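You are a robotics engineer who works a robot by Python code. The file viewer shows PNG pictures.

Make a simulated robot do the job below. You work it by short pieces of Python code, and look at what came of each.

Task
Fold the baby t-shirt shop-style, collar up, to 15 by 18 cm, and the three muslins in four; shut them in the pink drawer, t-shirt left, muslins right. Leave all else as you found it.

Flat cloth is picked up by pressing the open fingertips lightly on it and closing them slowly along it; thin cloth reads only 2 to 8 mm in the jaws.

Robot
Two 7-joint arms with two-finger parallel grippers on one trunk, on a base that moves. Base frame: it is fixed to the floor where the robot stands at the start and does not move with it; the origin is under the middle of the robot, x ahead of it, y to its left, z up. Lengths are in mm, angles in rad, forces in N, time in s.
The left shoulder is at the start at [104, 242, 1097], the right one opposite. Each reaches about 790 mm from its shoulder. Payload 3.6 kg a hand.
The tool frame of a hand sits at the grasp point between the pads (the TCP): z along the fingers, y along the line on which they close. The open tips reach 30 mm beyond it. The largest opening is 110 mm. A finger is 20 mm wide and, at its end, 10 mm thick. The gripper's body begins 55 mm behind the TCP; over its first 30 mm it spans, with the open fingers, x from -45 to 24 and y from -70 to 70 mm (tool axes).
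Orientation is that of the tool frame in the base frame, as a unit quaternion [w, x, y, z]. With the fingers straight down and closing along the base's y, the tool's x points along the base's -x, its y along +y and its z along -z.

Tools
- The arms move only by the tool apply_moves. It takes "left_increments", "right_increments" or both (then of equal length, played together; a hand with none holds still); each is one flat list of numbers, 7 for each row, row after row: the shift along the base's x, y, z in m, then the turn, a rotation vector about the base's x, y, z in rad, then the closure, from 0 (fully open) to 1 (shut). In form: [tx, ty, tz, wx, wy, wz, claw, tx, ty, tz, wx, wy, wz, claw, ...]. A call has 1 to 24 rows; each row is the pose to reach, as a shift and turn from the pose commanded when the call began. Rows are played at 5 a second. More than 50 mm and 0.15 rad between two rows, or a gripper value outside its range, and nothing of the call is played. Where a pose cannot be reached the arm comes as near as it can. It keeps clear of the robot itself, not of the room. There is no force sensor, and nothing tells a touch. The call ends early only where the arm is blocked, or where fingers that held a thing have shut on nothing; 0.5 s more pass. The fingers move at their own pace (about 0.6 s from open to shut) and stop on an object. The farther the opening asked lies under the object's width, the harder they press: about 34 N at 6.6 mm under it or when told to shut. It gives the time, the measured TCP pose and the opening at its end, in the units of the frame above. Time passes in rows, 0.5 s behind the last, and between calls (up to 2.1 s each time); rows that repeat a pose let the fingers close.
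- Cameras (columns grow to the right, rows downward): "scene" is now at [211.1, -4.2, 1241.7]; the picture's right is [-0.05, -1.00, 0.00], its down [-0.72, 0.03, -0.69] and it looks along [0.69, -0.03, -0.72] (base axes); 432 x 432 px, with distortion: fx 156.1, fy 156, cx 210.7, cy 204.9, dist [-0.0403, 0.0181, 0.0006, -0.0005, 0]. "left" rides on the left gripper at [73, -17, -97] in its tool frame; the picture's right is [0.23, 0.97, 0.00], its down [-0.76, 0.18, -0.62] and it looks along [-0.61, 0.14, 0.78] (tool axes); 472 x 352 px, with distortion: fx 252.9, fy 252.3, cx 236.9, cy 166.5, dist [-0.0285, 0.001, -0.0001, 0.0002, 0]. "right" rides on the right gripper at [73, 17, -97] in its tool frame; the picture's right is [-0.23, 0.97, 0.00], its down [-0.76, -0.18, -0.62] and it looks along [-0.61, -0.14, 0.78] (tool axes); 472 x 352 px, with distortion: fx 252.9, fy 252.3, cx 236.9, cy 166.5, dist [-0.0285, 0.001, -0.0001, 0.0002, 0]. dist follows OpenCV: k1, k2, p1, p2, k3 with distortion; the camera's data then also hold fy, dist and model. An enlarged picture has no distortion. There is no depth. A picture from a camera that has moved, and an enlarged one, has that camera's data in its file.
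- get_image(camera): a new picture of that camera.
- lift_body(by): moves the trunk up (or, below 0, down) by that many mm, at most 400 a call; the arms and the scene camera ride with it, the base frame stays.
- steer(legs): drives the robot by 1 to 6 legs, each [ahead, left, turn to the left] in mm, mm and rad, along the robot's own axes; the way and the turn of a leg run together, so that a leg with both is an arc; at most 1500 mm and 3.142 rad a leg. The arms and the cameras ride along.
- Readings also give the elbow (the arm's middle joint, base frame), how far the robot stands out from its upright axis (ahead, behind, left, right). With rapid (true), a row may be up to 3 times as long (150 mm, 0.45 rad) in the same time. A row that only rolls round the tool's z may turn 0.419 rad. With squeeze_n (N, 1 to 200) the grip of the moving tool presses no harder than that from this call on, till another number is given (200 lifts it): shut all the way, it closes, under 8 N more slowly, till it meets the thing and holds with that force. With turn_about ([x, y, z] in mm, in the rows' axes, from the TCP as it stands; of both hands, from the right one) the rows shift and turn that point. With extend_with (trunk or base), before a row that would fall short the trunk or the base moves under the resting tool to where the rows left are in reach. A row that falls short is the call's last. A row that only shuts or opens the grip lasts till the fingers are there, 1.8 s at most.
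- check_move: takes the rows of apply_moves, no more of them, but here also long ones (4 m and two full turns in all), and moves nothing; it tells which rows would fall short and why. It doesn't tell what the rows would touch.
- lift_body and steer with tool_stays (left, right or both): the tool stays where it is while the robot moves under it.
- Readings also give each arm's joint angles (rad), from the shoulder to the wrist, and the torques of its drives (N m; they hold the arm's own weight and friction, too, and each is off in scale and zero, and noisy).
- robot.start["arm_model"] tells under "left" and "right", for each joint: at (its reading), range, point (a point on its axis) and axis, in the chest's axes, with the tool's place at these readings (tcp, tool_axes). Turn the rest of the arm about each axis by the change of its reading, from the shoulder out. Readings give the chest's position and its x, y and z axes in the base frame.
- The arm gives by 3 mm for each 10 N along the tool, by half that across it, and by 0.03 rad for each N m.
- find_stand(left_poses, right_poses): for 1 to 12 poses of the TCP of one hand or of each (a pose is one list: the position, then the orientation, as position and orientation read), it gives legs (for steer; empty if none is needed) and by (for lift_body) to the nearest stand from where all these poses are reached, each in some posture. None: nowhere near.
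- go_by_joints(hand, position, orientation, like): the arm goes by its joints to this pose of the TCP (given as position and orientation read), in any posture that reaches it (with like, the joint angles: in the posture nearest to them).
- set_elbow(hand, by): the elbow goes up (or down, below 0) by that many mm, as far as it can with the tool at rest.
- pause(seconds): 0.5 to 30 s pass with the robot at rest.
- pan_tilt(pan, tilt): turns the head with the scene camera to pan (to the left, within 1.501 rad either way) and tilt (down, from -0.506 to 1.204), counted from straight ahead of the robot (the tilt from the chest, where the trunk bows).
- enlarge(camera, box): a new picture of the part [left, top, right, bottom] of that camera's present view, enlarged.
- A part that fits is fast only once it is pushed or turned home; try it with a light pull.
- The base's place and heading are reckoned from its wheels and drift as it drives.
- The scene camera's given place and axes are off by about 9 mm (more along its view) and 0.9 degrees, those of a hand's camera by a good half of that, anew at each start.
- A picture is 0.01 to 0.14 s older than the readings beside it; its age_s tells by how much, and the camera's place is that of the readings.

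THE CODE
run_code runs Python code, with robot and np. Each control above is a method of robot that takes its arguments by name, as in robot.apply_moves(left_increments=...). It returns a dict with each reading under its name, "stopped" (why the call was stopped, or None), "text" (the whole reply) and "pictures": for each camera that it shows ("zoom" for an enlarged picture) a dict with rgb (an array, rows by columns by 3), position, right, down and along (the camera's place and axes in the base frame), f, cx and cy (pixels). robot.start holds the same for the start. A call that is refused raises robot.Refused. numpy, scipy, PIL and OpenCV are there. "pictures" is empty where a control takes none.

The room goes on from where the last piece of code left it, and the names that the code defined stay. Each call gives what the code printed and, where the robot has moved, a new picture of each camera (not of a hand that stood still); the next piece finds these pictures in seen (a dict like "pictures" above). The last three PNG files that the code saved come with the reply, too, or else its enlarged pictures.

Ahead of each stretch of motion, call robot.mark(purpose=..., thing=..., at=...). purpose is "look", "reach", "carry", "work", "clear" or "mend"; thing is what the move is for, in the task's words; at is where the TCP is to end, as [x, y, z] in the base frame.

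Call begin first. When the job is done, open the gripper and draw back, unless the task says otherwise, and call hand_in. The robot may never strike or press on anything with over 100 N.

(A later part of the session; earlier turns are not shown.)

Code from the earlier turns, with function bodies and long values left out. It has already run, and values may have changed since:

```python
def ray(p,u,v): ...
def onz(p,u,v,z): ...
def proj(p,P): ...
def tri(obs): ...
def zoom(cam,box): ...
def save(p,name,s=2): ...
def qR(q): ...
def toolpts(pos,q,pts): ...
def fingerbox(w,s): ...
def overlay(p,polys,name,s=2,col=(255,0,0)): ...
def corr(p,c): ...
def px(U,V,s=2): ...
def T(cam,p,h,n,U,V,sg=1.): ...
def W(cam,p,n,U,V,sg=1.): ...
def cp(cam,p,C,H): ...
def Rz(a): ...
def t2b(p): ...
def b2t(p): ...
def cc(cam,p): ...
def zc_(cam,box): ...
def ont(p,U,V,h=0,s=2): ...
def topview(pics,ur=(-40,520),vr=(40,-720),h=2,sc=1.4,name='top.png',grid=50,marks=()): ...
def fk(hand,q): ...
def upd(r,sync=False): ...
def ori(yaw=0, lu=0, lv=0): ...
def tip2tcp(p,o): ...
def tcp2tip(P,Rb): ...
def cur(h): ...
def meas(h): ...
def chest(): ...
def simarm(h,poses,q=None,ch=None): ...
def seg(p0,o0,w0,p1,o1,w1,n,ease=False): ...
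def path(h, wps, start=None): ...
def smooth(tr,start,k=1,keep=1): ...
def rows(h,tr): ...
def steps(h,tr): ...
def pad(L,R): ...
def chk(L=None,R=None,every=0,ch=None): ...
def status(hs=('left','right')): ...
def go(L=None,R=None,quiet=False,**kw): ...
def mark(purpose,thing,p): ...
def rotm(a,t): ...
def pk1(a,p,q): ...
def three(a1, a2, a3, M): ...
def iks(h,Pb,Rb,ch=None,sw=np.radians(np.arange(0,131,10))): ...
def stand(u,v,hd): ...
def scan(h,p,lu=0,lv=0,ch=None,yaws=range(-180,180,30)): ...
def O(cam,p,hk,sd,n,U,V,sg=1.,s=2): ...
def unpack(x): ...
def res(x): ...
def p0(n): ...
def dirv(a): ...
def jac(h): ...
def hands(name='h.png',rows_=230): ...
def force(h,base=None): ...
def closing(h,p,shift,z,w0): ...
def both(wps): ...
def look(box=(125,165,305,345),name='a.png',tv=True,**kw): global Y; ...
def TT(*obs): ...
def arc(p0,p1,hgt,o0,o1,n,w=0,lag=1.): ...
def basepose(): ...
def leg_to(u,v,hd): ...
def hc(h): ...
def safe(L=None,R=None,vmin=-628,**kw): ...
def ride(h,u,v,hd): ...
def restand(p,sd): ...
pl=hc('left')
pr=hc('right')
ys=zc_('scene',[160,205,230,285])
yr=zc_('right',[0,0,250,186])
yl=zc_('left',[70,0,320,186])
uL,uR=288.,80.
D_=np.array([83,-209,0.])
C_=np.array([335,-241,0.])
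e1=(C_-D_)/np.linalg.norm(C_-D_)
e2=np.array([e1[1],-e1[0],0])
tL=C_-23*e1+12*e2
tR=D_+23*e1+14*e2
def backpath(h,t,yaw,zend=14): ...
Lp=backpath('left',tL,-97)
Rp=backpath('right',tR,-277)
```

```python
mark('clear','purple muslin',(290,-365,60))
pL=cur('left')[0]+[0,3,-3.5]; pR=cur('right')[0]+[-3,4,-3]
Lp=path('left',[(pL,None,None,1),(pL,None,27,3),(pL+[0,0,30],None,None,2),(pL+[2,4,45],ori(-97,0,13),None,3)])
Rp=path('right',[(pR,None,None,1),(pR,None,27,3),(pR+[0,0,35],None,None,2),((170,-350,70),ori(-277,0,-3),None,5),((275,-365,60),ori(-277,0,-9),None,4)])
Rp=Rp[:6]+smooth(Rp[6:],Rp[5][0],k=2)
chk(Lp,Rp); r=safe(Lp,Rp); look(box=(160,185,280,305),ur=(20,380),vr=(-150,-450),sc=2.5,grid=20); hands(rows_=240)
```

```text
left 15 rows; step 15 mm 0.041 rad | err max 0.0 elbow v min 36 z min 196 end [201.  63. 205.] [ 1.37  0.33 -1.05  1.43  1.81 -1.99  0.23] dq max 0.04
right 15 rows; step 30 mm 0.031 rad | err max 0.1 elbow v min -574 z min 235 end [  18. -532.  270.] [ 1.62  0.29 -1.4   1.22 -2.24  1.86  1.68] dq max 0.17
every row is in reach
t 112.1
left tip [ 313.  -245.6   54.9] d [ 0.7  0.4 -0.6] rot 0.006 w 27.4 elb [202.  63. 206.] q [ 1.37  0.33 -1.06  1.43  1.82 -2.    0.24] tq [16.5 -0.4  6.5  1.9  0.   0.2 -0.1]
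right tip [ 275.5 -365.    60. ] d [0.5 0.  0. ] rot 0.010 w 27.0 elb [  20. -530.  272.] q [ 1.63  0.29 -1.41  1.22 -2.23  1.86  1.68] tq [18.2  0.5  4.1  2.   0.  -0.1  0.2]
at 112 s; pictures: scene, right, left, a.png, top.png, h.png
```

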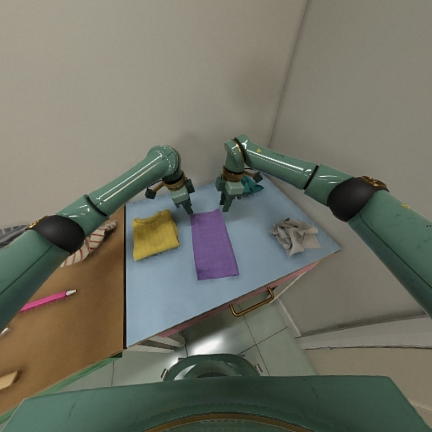

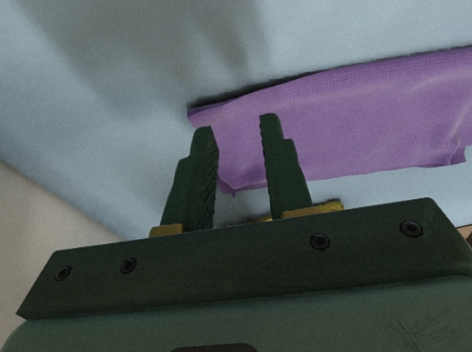

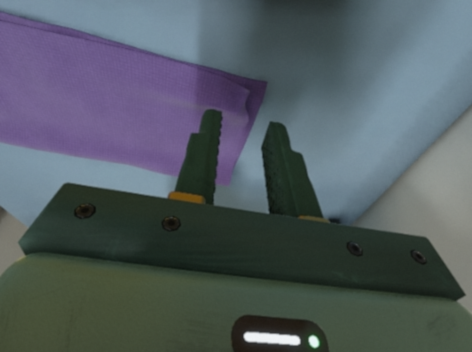

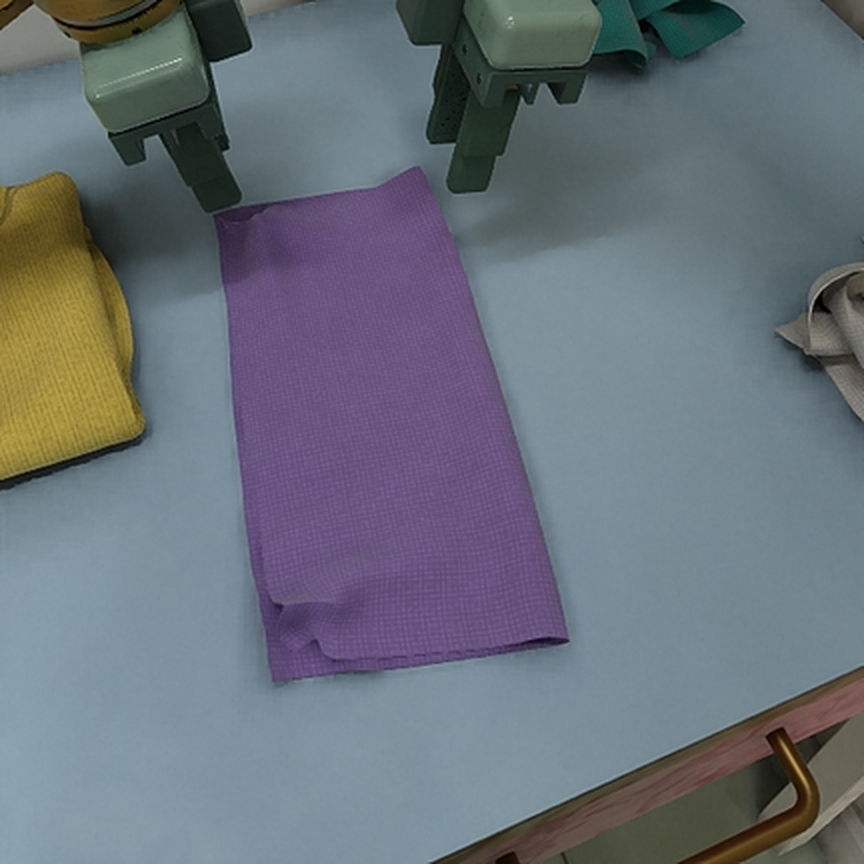

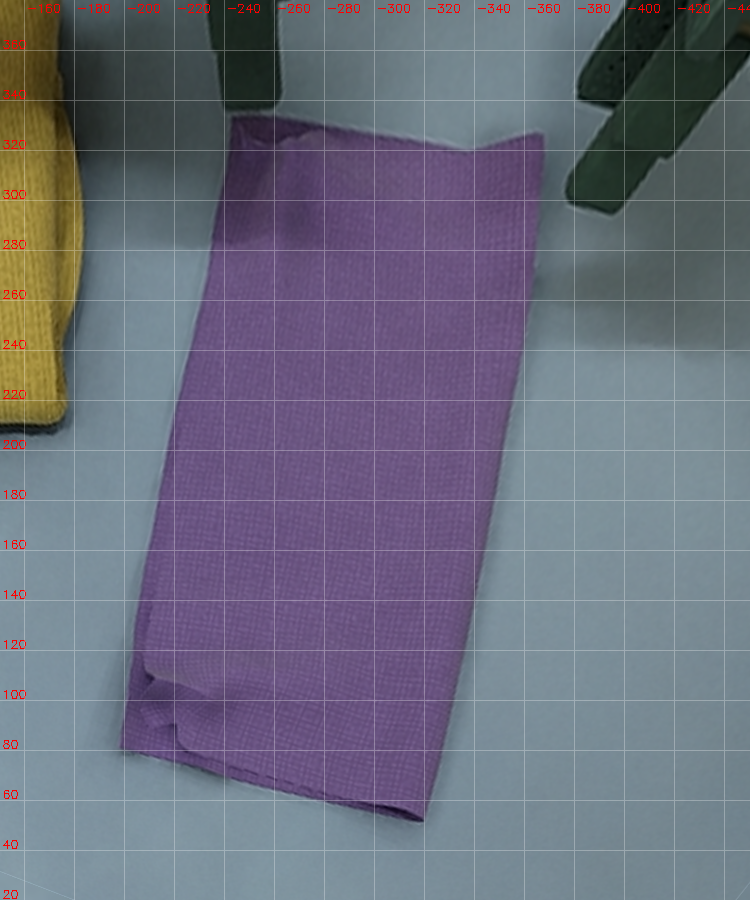

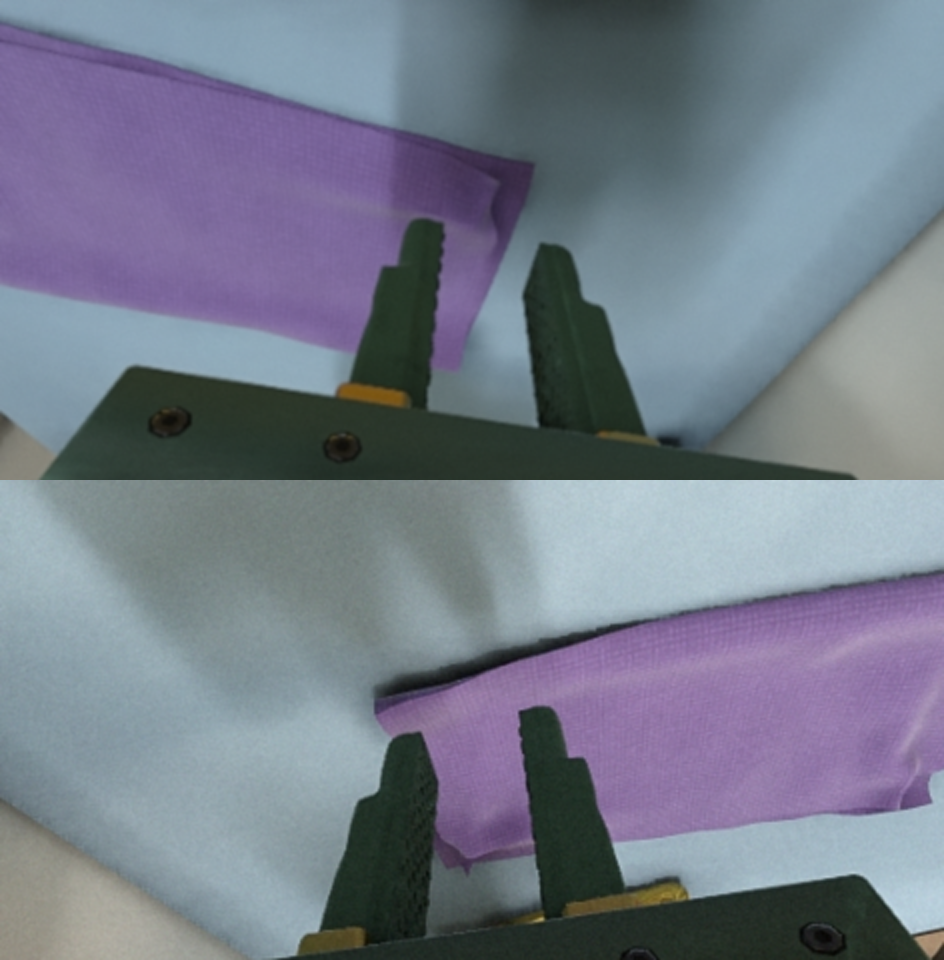

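```python
pl=hc('left');pr=hc('right')
print(TT((Y,418,166),(pr,374,712-480)),ont(pl,535,163,1),ont(pl,500,180,3))
gL=np.array([316,-257,0.]); gR=np.array([299,-346,0.]); oL=ori(-98,0,14); oR=ori(-278,0,-9)
Lp=path('left',[(gL+[0,2,22],oL,29,3),(gL+[0,0,4.5],None,None,3)]); Rp=path('right',[(gR+[0,-2,24],oR,29,3),(gR+[0,0,5],None,None,3)])
ev=dirv(-11)
fL=arc(gL-8*ev+[0,0,8],(116,-221,22),78,oL,ori(-101,-26,19),16); fR=arc(gR-8*ev+[0,0,8],(96,-309,22),78,oR,ori(-281,-28,-4),16)
chk(Lp+fL,Rp+fR,every=3)
```

```text
(array([ 315.3, -362.1,   13.9]), [0.5, 0.5]) [ 332.3 -243.5    1. ] [ 320.3 -250.8    3. ]
left 22 rows; step 22 mm 0.029 rad | err max 0.1 elbow v min 53 z min 157 end [178.  86. 157.] [ 1.23  0.38 -1.55  2.36  1.26 -2.24  1.15] dq max 0.11
    [ 314. -249.   44.] [ 1.34  0.32 -1.05  1.41  1.78 -1.96  0.2 ] [199.  61. 199.] 0.0
    [ 316. -256.   16.] [ 1.29  0.29 -1.04  1.36  1.69 -1.89  0.11] [191.  55. 184.] 0.1
    [ 306. -255.   23.] [ 1.29  0.31 -1.05  1.44  1.68 -1.9   0.17] [191.  62. 183.] 0.0
    [ 280. -250.   65.] [ 1.33  0.38 -1.08  1.68  1.71 -1.97  0.37] [199.  80. 197.] 0.0
    [ 231. -242.   90.] [ 1.37  0.43 -1.15  1.96  1.72 -2.05  0.63] [203.  94. 207.] 0.0
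    [ 175. -232.   90.] [ 1.39  0.44 -1.26  2.2   1.67 -2.12  0.9 ] [204.  95. 209.] 0.0
    [ 132. -224.   64.] [ 1.34  0.4  -1.42  2.35  1.52 -2.21  1.11] [197.  86. 192.] 0.0
    [ 116. -221.   22.] [ 1.23  0.38 -1.55  2.36  1.26 -2.24  1.15] [178.  86. 157.] 0.0
right 22 rows; step 21 mm 0.031 rad | err max 7.9 elbow v min -609 z min 238 end [ -36. -603.  296.] [ 1.75  0.58 -1.94  2.41 -2.84  1.52  2.98] dq max 0.24
    [ 283. -359.   48.] [ 1.61  0.26 -1.41  1.16 -2.23  1.83  1.68] [  23. -521.  265.] 0.0
    [ 299. -347.   18.] [ 1.56  0.17 -1.41  1.01 -2.24  1.77  1.65] [  33. -495.  251.] 0.1
    [ 289. -344.   23.] [ 1.56  0.22 -1.4   1.15 -2.27  1.76  1.74] [  25. -510.  249.] 0.0
    [ 263. -339.   65.] [ 1.59  0.35 -1.38  1.47 -2.33  1.78  1.92] [   7. -546.  261.] 0.0
    [ 213. -330.   90.] [ 1.59  0.48 -1.36  1.82 -2.42  1.82  2.14] [ -17. -578.  264.] 0.0
    [ 156. -320.   90.] [ 1.55  0.57 -1.37  2.14 -2.55  1.84  2.35] [ -39. -599.  256.] 0.0
    [ 112. -312.   64.] [ 1.48  0.62 -1.47  2.36 -2.78  1.85  2.53] [ -56. -607.  238.] 0.0
    [  96. -309.   22.] [ 1.75  0.58 -1.94  2.41 -2.84  1.52  2.98] [ -36. -603.  296.] 7.9
right hand would fall short: row 22 (row 22: joint 5, 7 at its end (1 is at the shoulder); short by 4.0 mm and 0.017 rad; another posture of the arm reaches the last pose; with extend_with the robot looks for a place from which the rows are in reach)
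at 112 s; pictures: scene
```

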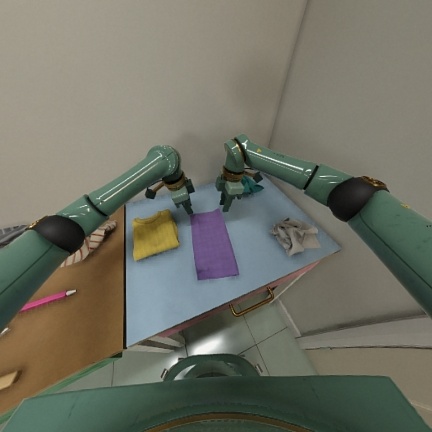

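```python
def quick(L,R):
    L,R=pad(L,R); n=len(L or R); idx=np.unique(np.linspace(0,n-1,min(n,24)).round().astype(int))
    t=robot.check_move(**{h+'_increments':rows(h,[tr[i] for i in idx]) for h,tr in (('left',L),('right',R)) if tr})['text']
    s=simarm('right',[tip2tcp(p,o) for p,o,w in R]) if R else None
    return t[:110], (np.array([x[1] for x in s])[:,1].min().round(), s[-1][0].round(2)) if R else None
for lu,lv,yw in [(-22,-4,-281),(-24,-10,-281),(-26,-14,-278),(-20,-8,-278),(-24,-6,-270)]:
    fR=arc(gR-8*ev+[0,0,8],(96,-309,22),78,oR,ori(yw,lu,lv),16); print(lu,lv,yw,quick(Lp+fL,Rp+fR))
```

```text
-22 -4 -281 ('every row is in reach', (np.float64(-605.0), array([ 1.5 ,  0.61, -1.66,  2.36, -2.84,  1.74,  2.68])))
-24 -10 -281 ('every row is in reach', (np.float64(-621.0), array([ 1.39,  0.71, -1.57,  2.39, -2.84,  1.62,  2.65])))
-26 -14 -278 ('every row is in reach', (np.float64(-629.0), array([ 1.31,  0.77, -1.51,  2.41, -2.84,  1.52,  2.59])))
-20 -8 -278 ('every row is in reach', (np.float64(-611.0), array([ 1.36,  0.66, -1.49,  2.35, -2.81,  1.74,  2.49])))
-24 -6 -270 ('every row is in reach', (np.float64(-612.0), array([ 1.54,  0.64, -1.72,  2.39, -2.84,  1.64,  2.57])))
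at 112 s; pictures: scene
```

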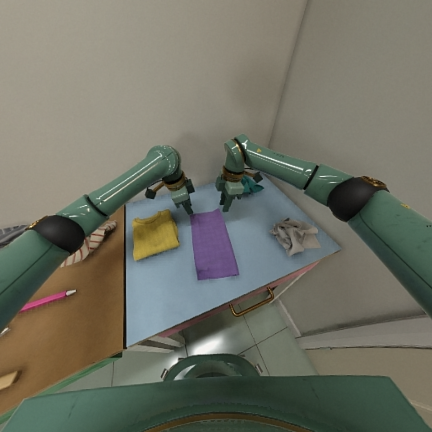

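```python
mark('reach','purple muslin',gL)
r=safe(Lp,Rp); hands('h0.png',rows_=220)
mark('work','purple muslin',gL)
r=go(closing('left',gL,-7*ev,4.5,29),closing('right',gR,-7*ev,4.8,29)); hands(rows_=220)
```

```text
t 114.2
left tip [ 316.5 -256.     8.1] d [0.5 1.  3.6] rot 0.009 w 30.0 elb [190.  52. 182.] q [ 1.29  0.28 -1.04  1.33  1.68 -1.87  0.09] tq [12.7 -1.   3.9  1.9 -0.   0.  -0. ]
right tip [ 299.5 -345.     8.6] d [0.5 1.  3.6] rot 0.007 w 27.0 elb [  34. -492.  247.] q [ 1.55  0.16 -1.42  1.   -2.25  1.74  1.66] tq [14.5 -0.5  1.7  1.9  0.2  0.2  0.1]
t 115.5
left tip [ 309.6 -255.6    7.9] d [0.5 0.1 3.4] rot 0.006 w 2.6 elb [189.  57. 180.] q [ 1.28  0.29 -1.05  1.38  1.68 -1.88  0.11] tq [11.3  0.3  3.7  1.8  0.1 -0.  -0.1]
right tip [ 293.7 -344.3    8.4] d [1.5 0.3 3.6] rot 0.007 w 0.0 elb [  30. -498.  245.] q [ 1.54  0.18 -1.42  1.05 -2.25  1.75  1.69] tq [13.9  0.2  1.9  1.8  0.2  0.3  0.1]
at 116 s; pictures: scene, right, left, h0.png, h.png
```

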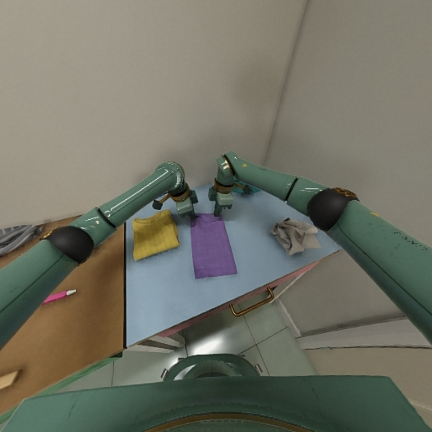

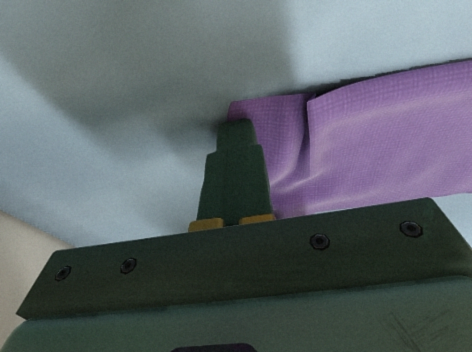

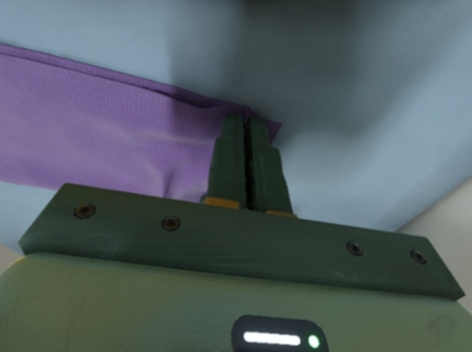

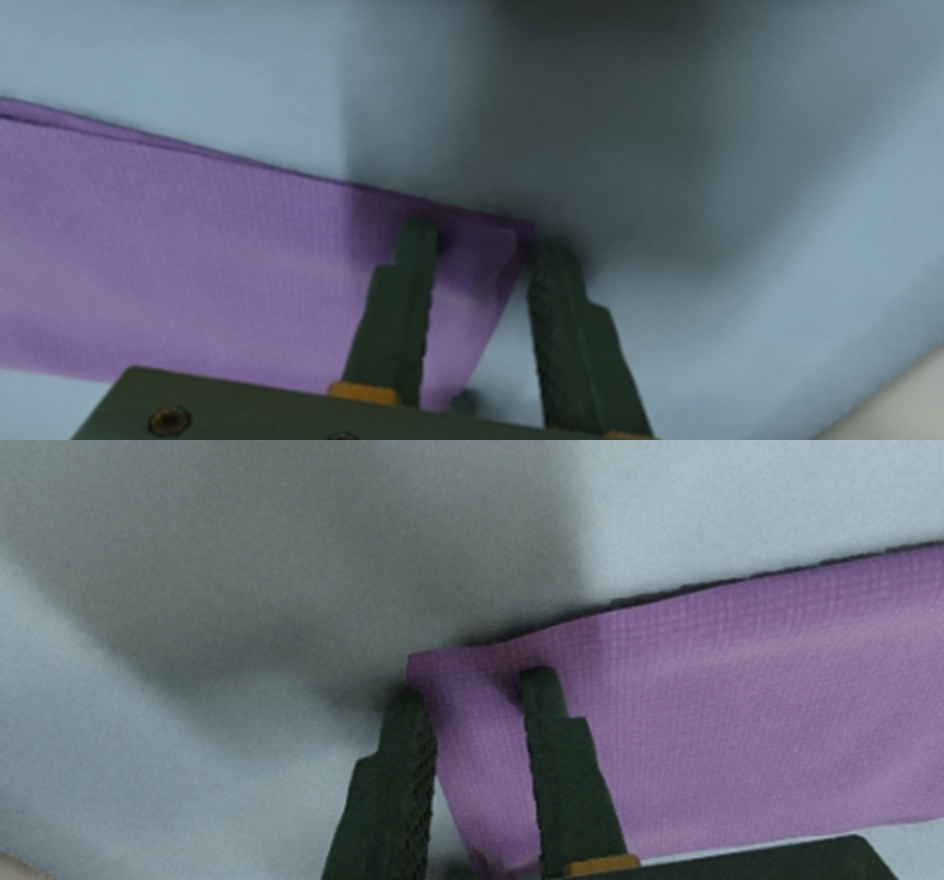

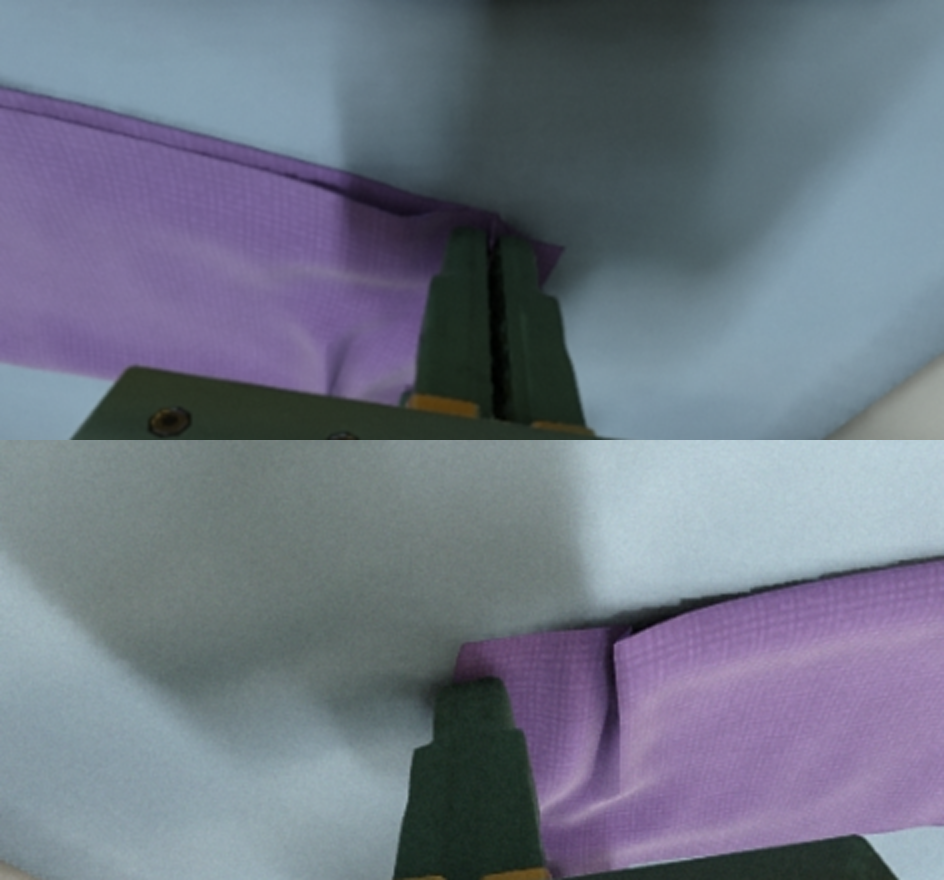

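```python
mark('mend','purple muslin',gR)
oR=ori(-278,0,-4)
r=safe(None,path('right',[((294,-344,20),None,None,1),((294,-347,24),oR,32,3)]))
pr=hc('right'); save(pr,'a.png'); topview([pr],ur=(220,340),vr=(-260,-400),sc=5,grid=10,h=3)
```

```text
t 116.7
right tip [ 293.9 -345.6   24.3] d [-0.1  1.4  0.3] rot 0.007 w 31.8 elb [  36. -493.  261.] q [ 1.6   0.16 -1.47  1.06 -2.29  1.81  1.72] tq [19.4 -0.3  3.4  1.4 -0.1  0.   0.1]
at 117 s; pictures: scene, right, a.png, top.png
```

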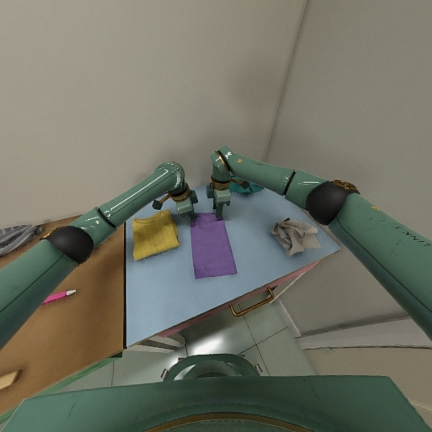

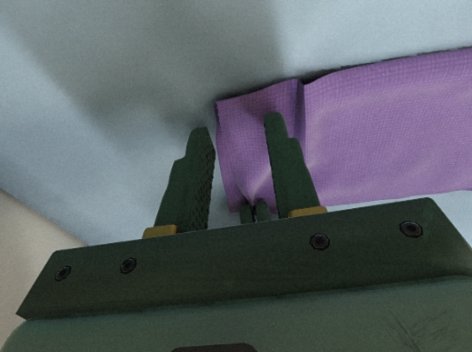

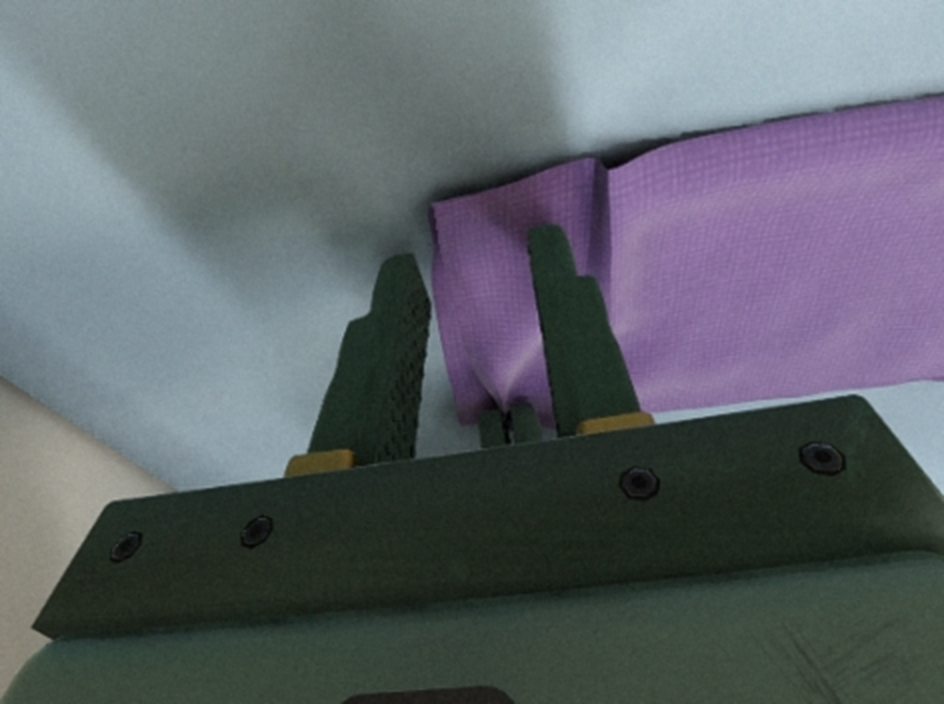

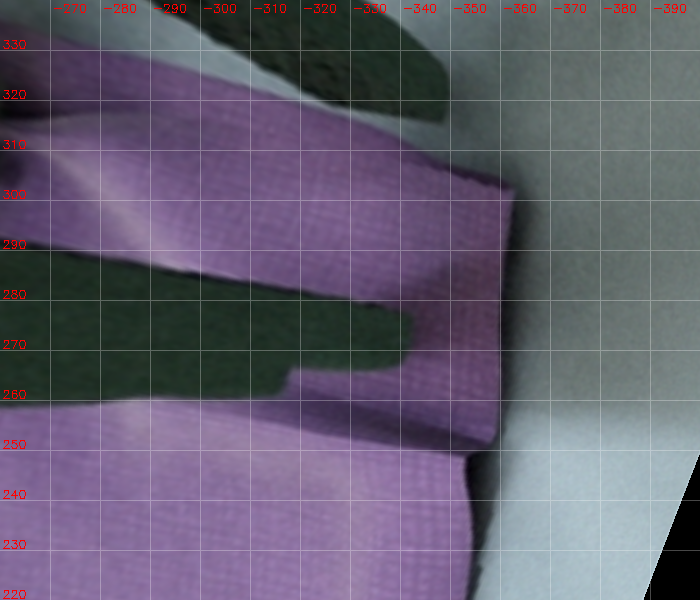

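```python
gR=np.array([287,-344,0.]); oR=ori(-281,-1,-3)
r=safe(None,path('right',[(gR+[0,0,14],oR,32,1),(gR+[0,0,3],None,None,2)]))
r=go(None,closing('right',gR,5*ev,3,32)); save(hc('right'),'a.png')
```

```text
t 117.6
right tip [ 286.5 -343.     7.2] d [-0.5  1.   4.2] rot 0.006 w 31.8 elb [  32. -497.  250.] q [ 1.56  0.17 -1.48  1.13 -2.33  1.77  1.83] tq [13.6 -0.3  1.8  1.6 -0.2 -0.1  0.2]
t 120.0
right tip [ 291.  -343.8    7.2] d [-0.9  1.2  4.2] rot 0.009 w 0.0 elb [  34. -492.  251.] q [ 1.57  0.16 -1.48  1.09 -2.33  1.77  1.82] tq [14.3 -0.1  1.6  0.3 -0.4 -0.3  0.1]
at 120 s; pictures: scene, right, a.png
```

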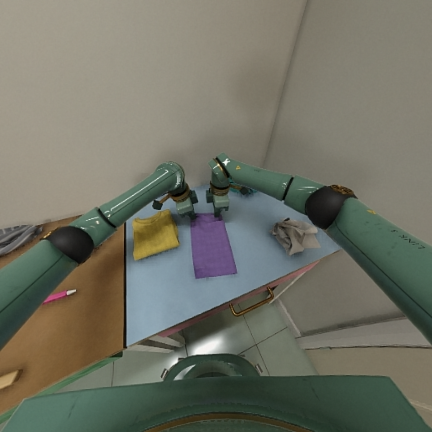

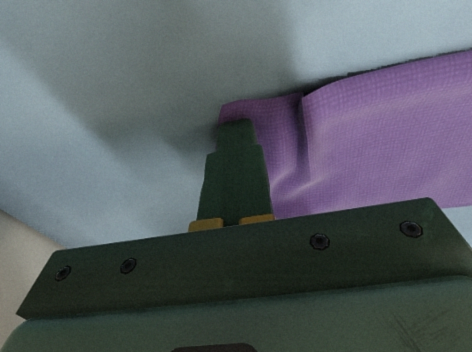

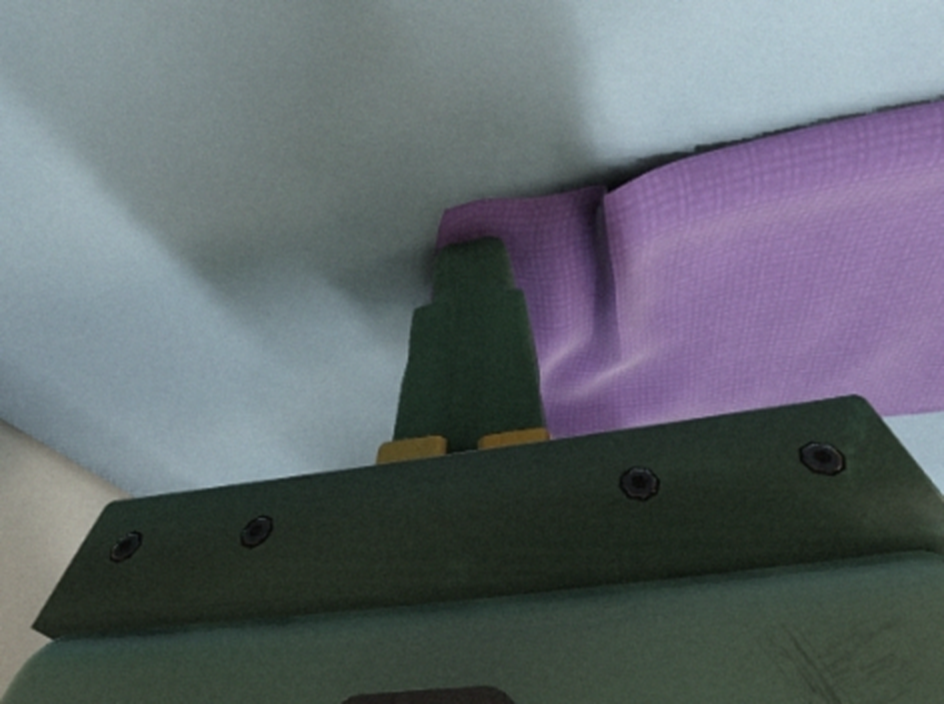

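```python
oL=ori(-98,0,24); oR=ori(-188,0,-1)
pL=cur('left')[0]+[0,0,6]
Lp=path('left',[(pL,oL,None,4)])
Rp=path('right',[((291,-348,22),None,None,1),((290,-354,30),oR,30,11)])
print(quick(Lp,Rp)); r=safe(Lp,Rp)
pr=hc('right'); save(pr,'a.png'); topview([pr],ur=(220,340),vr=(-260,-400),sc=5,grid=10,h=3)
```

```text
('every row is in reach', (np.float64(-496.0), array([ 1.72,  0.16, -1.68,  1.09, -2.09,  1.7 ,  0.22])))
t 122.8
left tip [ 309.8 -255.3   11. ] d [0.7 0.4 0.5] rot 0.005 w 1.9 elb [180.  87. 160.] q [ 1.18  0.37 -0.96  1.48  1.62 -1.72  0.  ] tq [15.8  0.1  6.   2.9  0.   0.3 -0.1]
right tip [ 290.3 -354.2   30. ] d [ 0.3 -0.2 -0. ] rot 0.004 w 30.0 elb [  40. -496.  295.] q [ 1.73  0.16 -1.7   1.1  -2.08  1.69  0.23] tq [19.4  0.6  3.5  0.2 -0.2 -0.1  0.1]
at 123 s; pictures: scene, right, left, a.png, top.png
```

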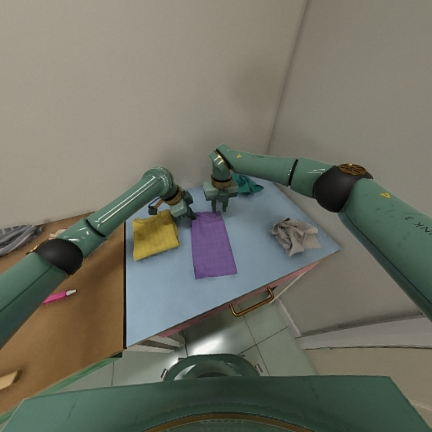

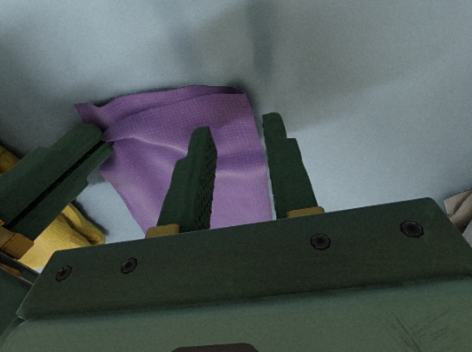

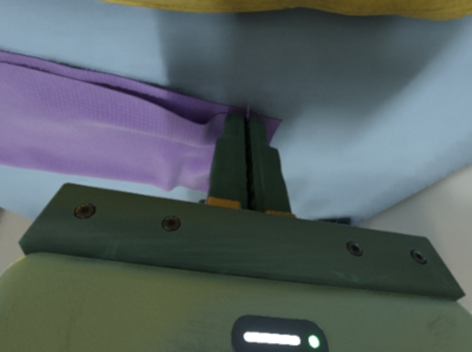

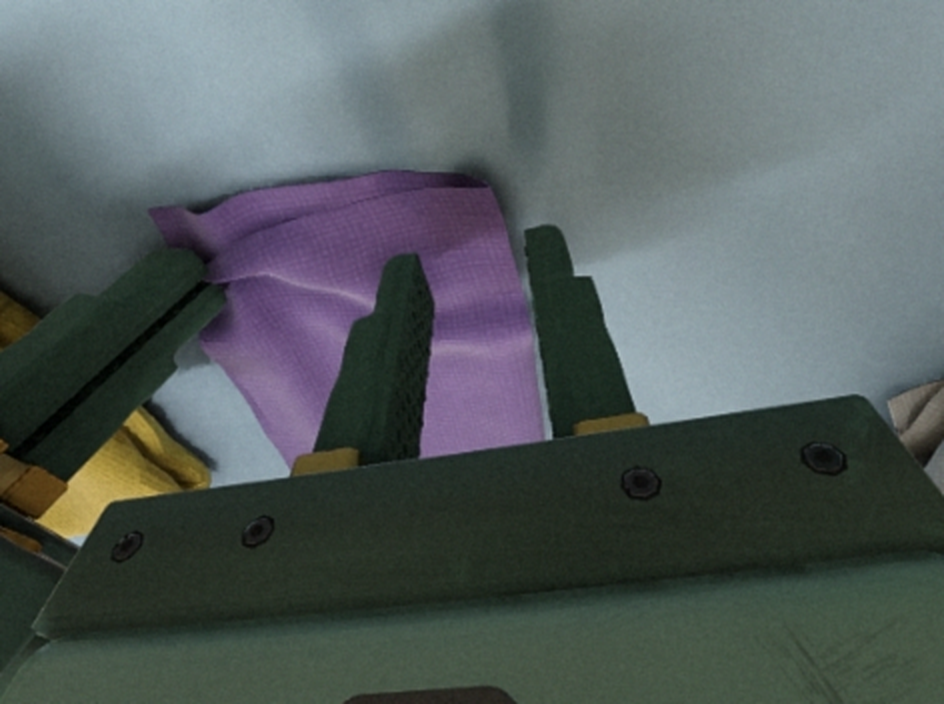

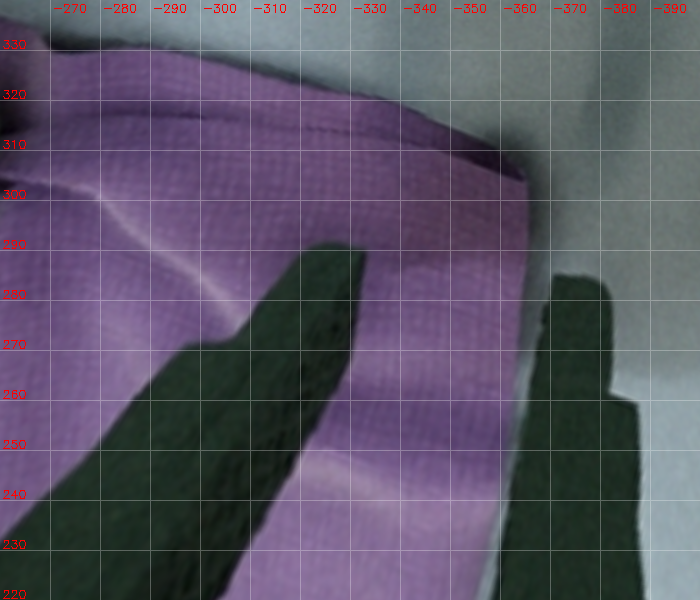

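```python
gR=np.array([296,-354,0.])
r=safe(None,path('right',[(gR+[0,0,14],ori(-188,0,0.5),30,2),(gR+[0,0,3.5],None,None,2)]))
r=go(None,closing('right',gR,[1,7,0],3.5,30)); save(hc('right'),'a.png')
```

```text
t 123.8
right tip [ 296.4 -353.2    6.2] d [0.4 0.8 2.7] rot 0.006 w 30.0 elb [  44. -483.  282.] q [ 1.69  0.12 -1.71  1.03 -2.09  1.65  0.23] tq [15.1  0.   2.4  0.7  0.1  0.1  0.1]
t 125.2
right tip [ 297.2 -347.1    6.1] d [ 0.2 -0.1  2.6] rot 0.008 w 1.9 elb [  45. -478.  282.] q [ 1.69  0.1  -1.71  1.02 -2.1   1.65  0.24] tq [15.5 -0.7  2.2  1.   0.2 -0.   0.1]
at 125 s; pictures: scene, right, a.png
```

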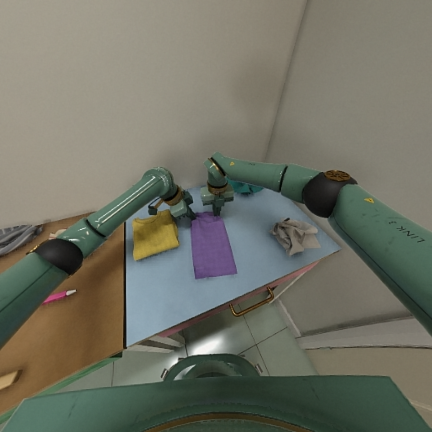

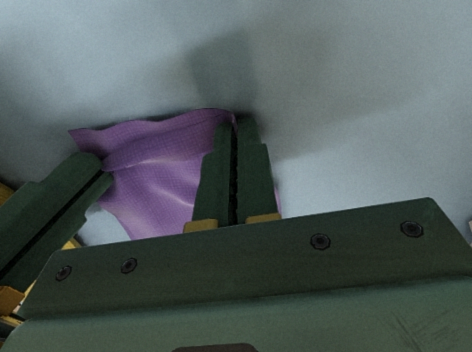

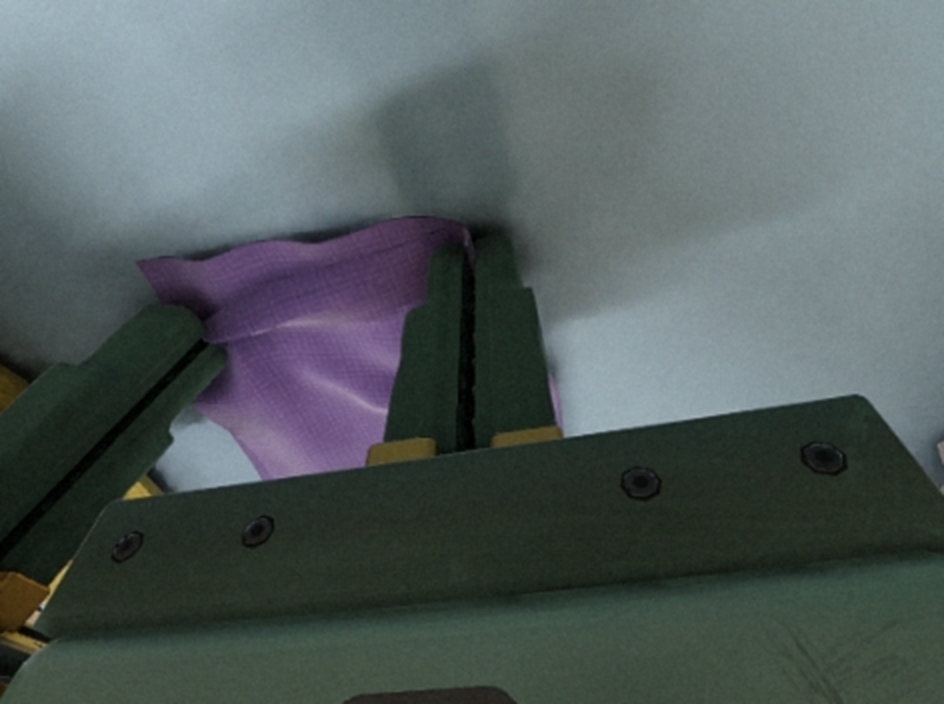

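```python
mark('work','purple muslin',(116,-221,22))
Lp=path('left',[((302,-254,42),ori(-98,-2,23),None,3)]); Rp=path('right',[((290,-346,40),ori(-188,-2,0),None,3)])
r=safe(Lp,Rp); hands(rows_=240); look(box=(175,185,255,265),tv=False)
```

```text
t 126.3
left tip [ 302.3 -253.3   40.8] d [ 0.3  0.7 -1.2] rot 0.008 w 1.9 elb [187.  92. 174.] q [ 1.24  0.4  -0.98  1.57  1.66 -1.79  0.12] tq [16.1  0.1  6.8  2.7  0.1  0.3  0. ]
right tip [ 289.9 -345.5   40.2] d [-0.1  0.5  0.2] rot 0.009 w 1.9 elb [  39. -498.  297.] q [ 1.74  0.17 -1.66  1.17 -2.14  1.71  0.3 ] tq [19.1  0.6  3.6  0.4 -0.2  0.   0.1]
at 126 s; pictures: scene, right, left, h.png, a.png
```

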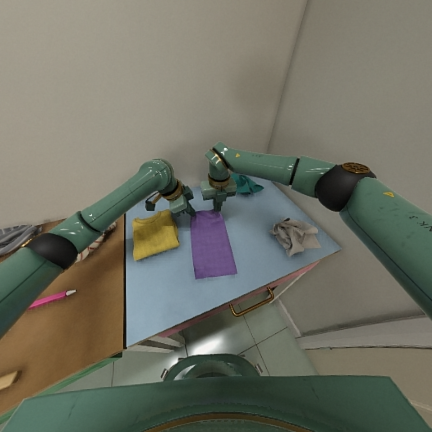

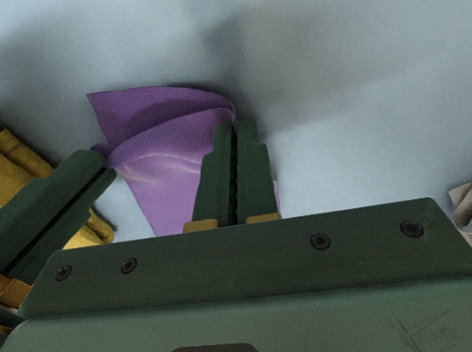

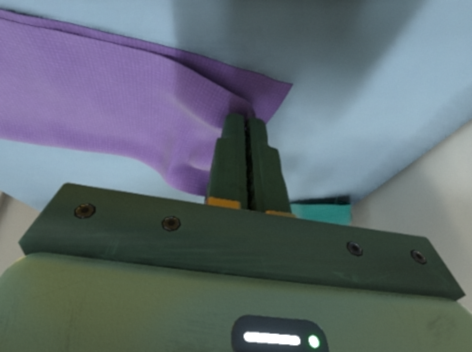

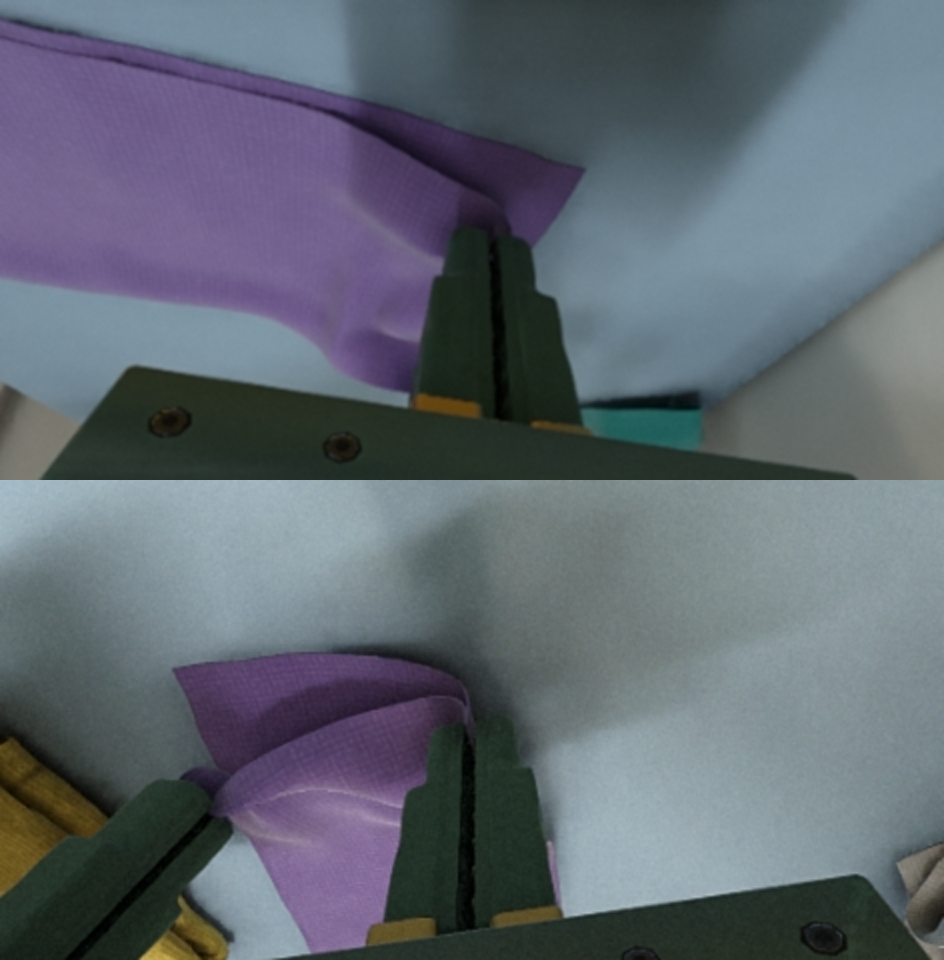

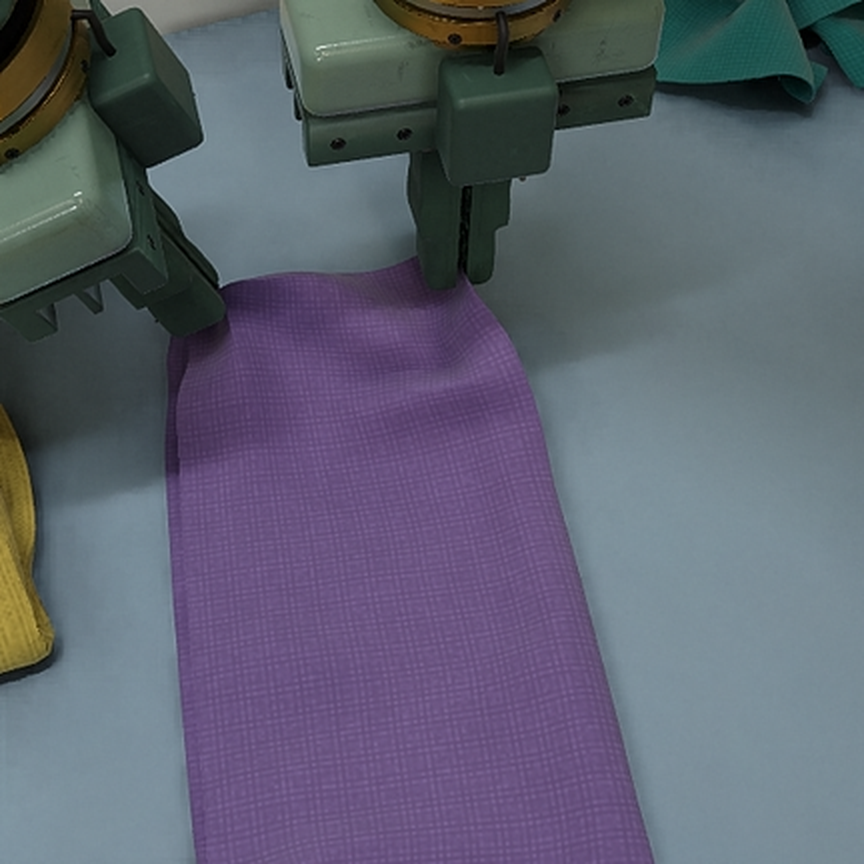

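```python
pl=hc('left');pr=hc('right')
print('C',TT((pl,585,170),(pr,174,668-480)))
for U,V in [(174,668),(230,660),(300,653),(370,653)]: print([ont(pr,U,V-480,h) for h in (1,10,20)])
for U,V in [(585,170),(560,208),(535,245)]: print([ont(pl,U,V,h) for h in (1,10,20)])
```

```text
C (array([ 338.8, -252.5,   -0.1]), [0.5, 0.5])
[array([ 339.4, -253.1,    1. ]), array([ 340.5, -259.6,   10. ]), array([ 341.8, -266.9,   20. ])]
[array([ 334.4, -273.4,    1. ]), array([ 335.7, -278.9,   10. ]), array([ 337.3, -285. ,   20. ])]
[array([ 327.4, -297.5,    1. ]), array([ 329.2, -301.7,   10. ]), array([ 331.1, -306.4,   20. ])]
[array([ 318.6, -319.8,    1. ]), array([ 320.8, -322.8,   10. ]), array([ 323.3, -326.2,   20. ])]
[array([ 338. , -251.7,    1. ]), array([ 334.7, -243.4,   10. ]), array([ 331.1, -234.3,   20. ])]
[array([ 333.6, -270.8,    1. ]), array([ 330.6, -261.3,   10. ]), array([ 327.4, -250.6,   20. ])]
[array([ 328.2, -293.2,    1. ]), array([ 325.6, -282.1,   10. ]), array([ 322.8, -269.8,   20. ])]
at 126 s; pictures: none, as the robot has not moved
```

```python
mark('mend','purple muslin',(313,-270,5))
oL=ori(-100,1.5,16); gL=np.array([312,-269,0.])
Lp=path('left',[((314,-266,15),oL,None,3),((314,-266,15),None,34,3),(gL+[0,0,13],None,None,1),(gL+[0,0,4],None,None,2)])
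Rp=path('right',[((294,-352,30),ori(-188,-2,-7),None,3)])
r=safe(Lp,Rp); hands('h0.png',rows_=220)
```

```text
t 128.7
left tip [ 312.1 -269.1    8.3] d [ 0.1 -0.1  4.3] rot 0.004 w 33.7 elb [189.  48. 180.] q [ 1.28  0.26 -1.04  1.31  1.68 -1.83  0.02] tq [12.4 -1.2  3.2  0.8 -0.1 -0.1 -0.2]
right tip [ 293.5 -351.    31. ] d [-0.5  1.   1. ] rot 0.007 w 1.9 elb [  32. -511.  282.] q [ 1.68  0.22 -1.6   1.13 -2.07  1.64  0.22] tq [18.3 -0.3  3.8  0.4 -0.  -0.1  0.1]
at 129 s; pictures: scene, right, left, h0.png
```

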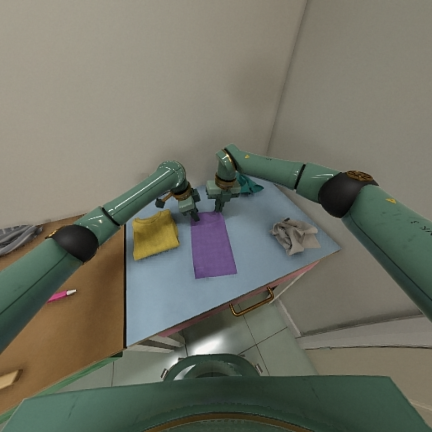

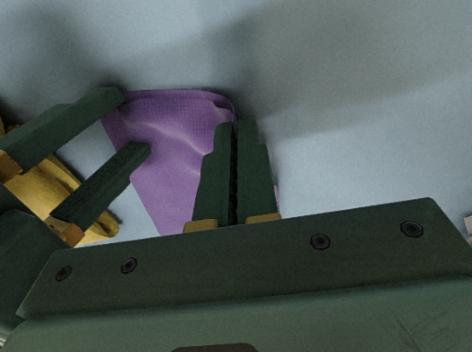

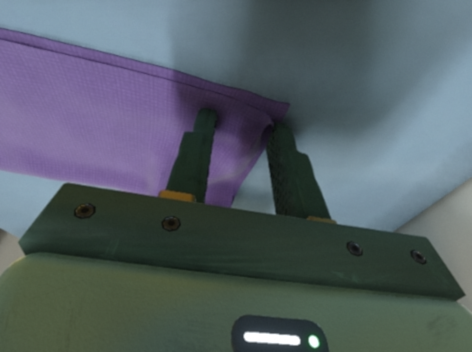

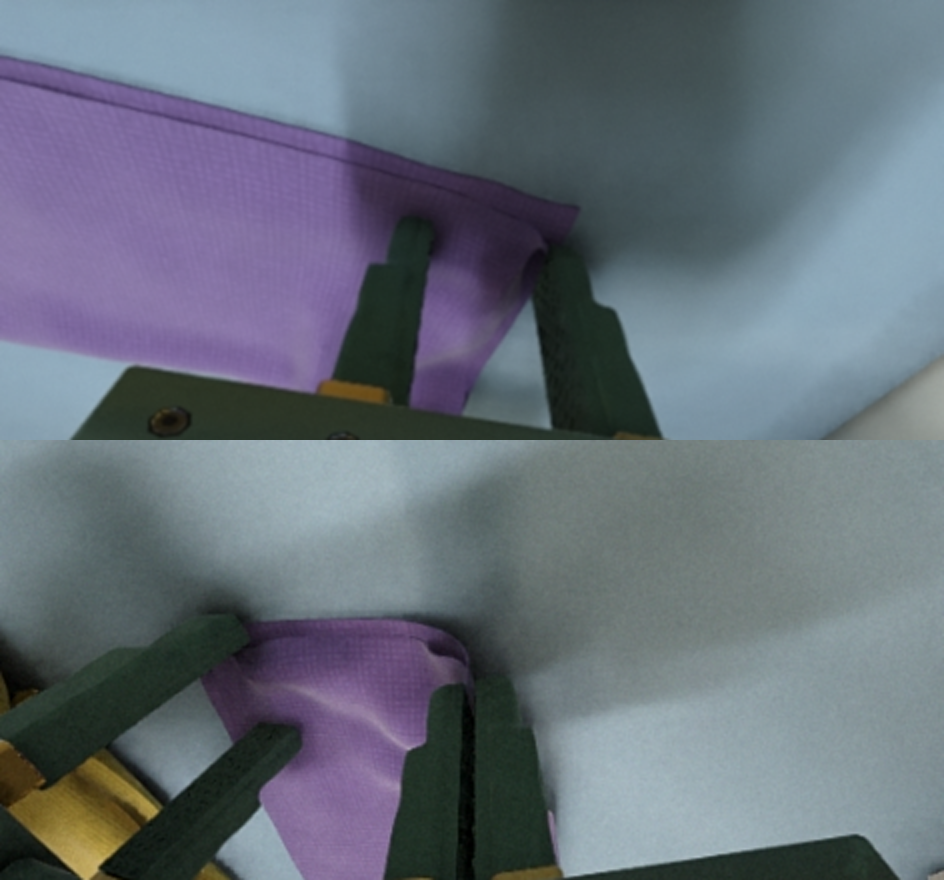

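```python
r=go(closing('left',gL,-5*ev,4,34)); hands(rows_=220)
```

```text
t 130.4
left tip [ 307.9 -268.4    8.1] d [ 0.8 -0.3  4.1] rot 0.007 w 3.0 elb [188.  49. 180.] q [ 1.28  0.27 -1.04  1.33  1.69 -1.84  0.04] tq [11.5  0.   2.5  1.1 -0.2 -0.2 -0.1]
at 130 s; pictures: scene, left, h.png
```

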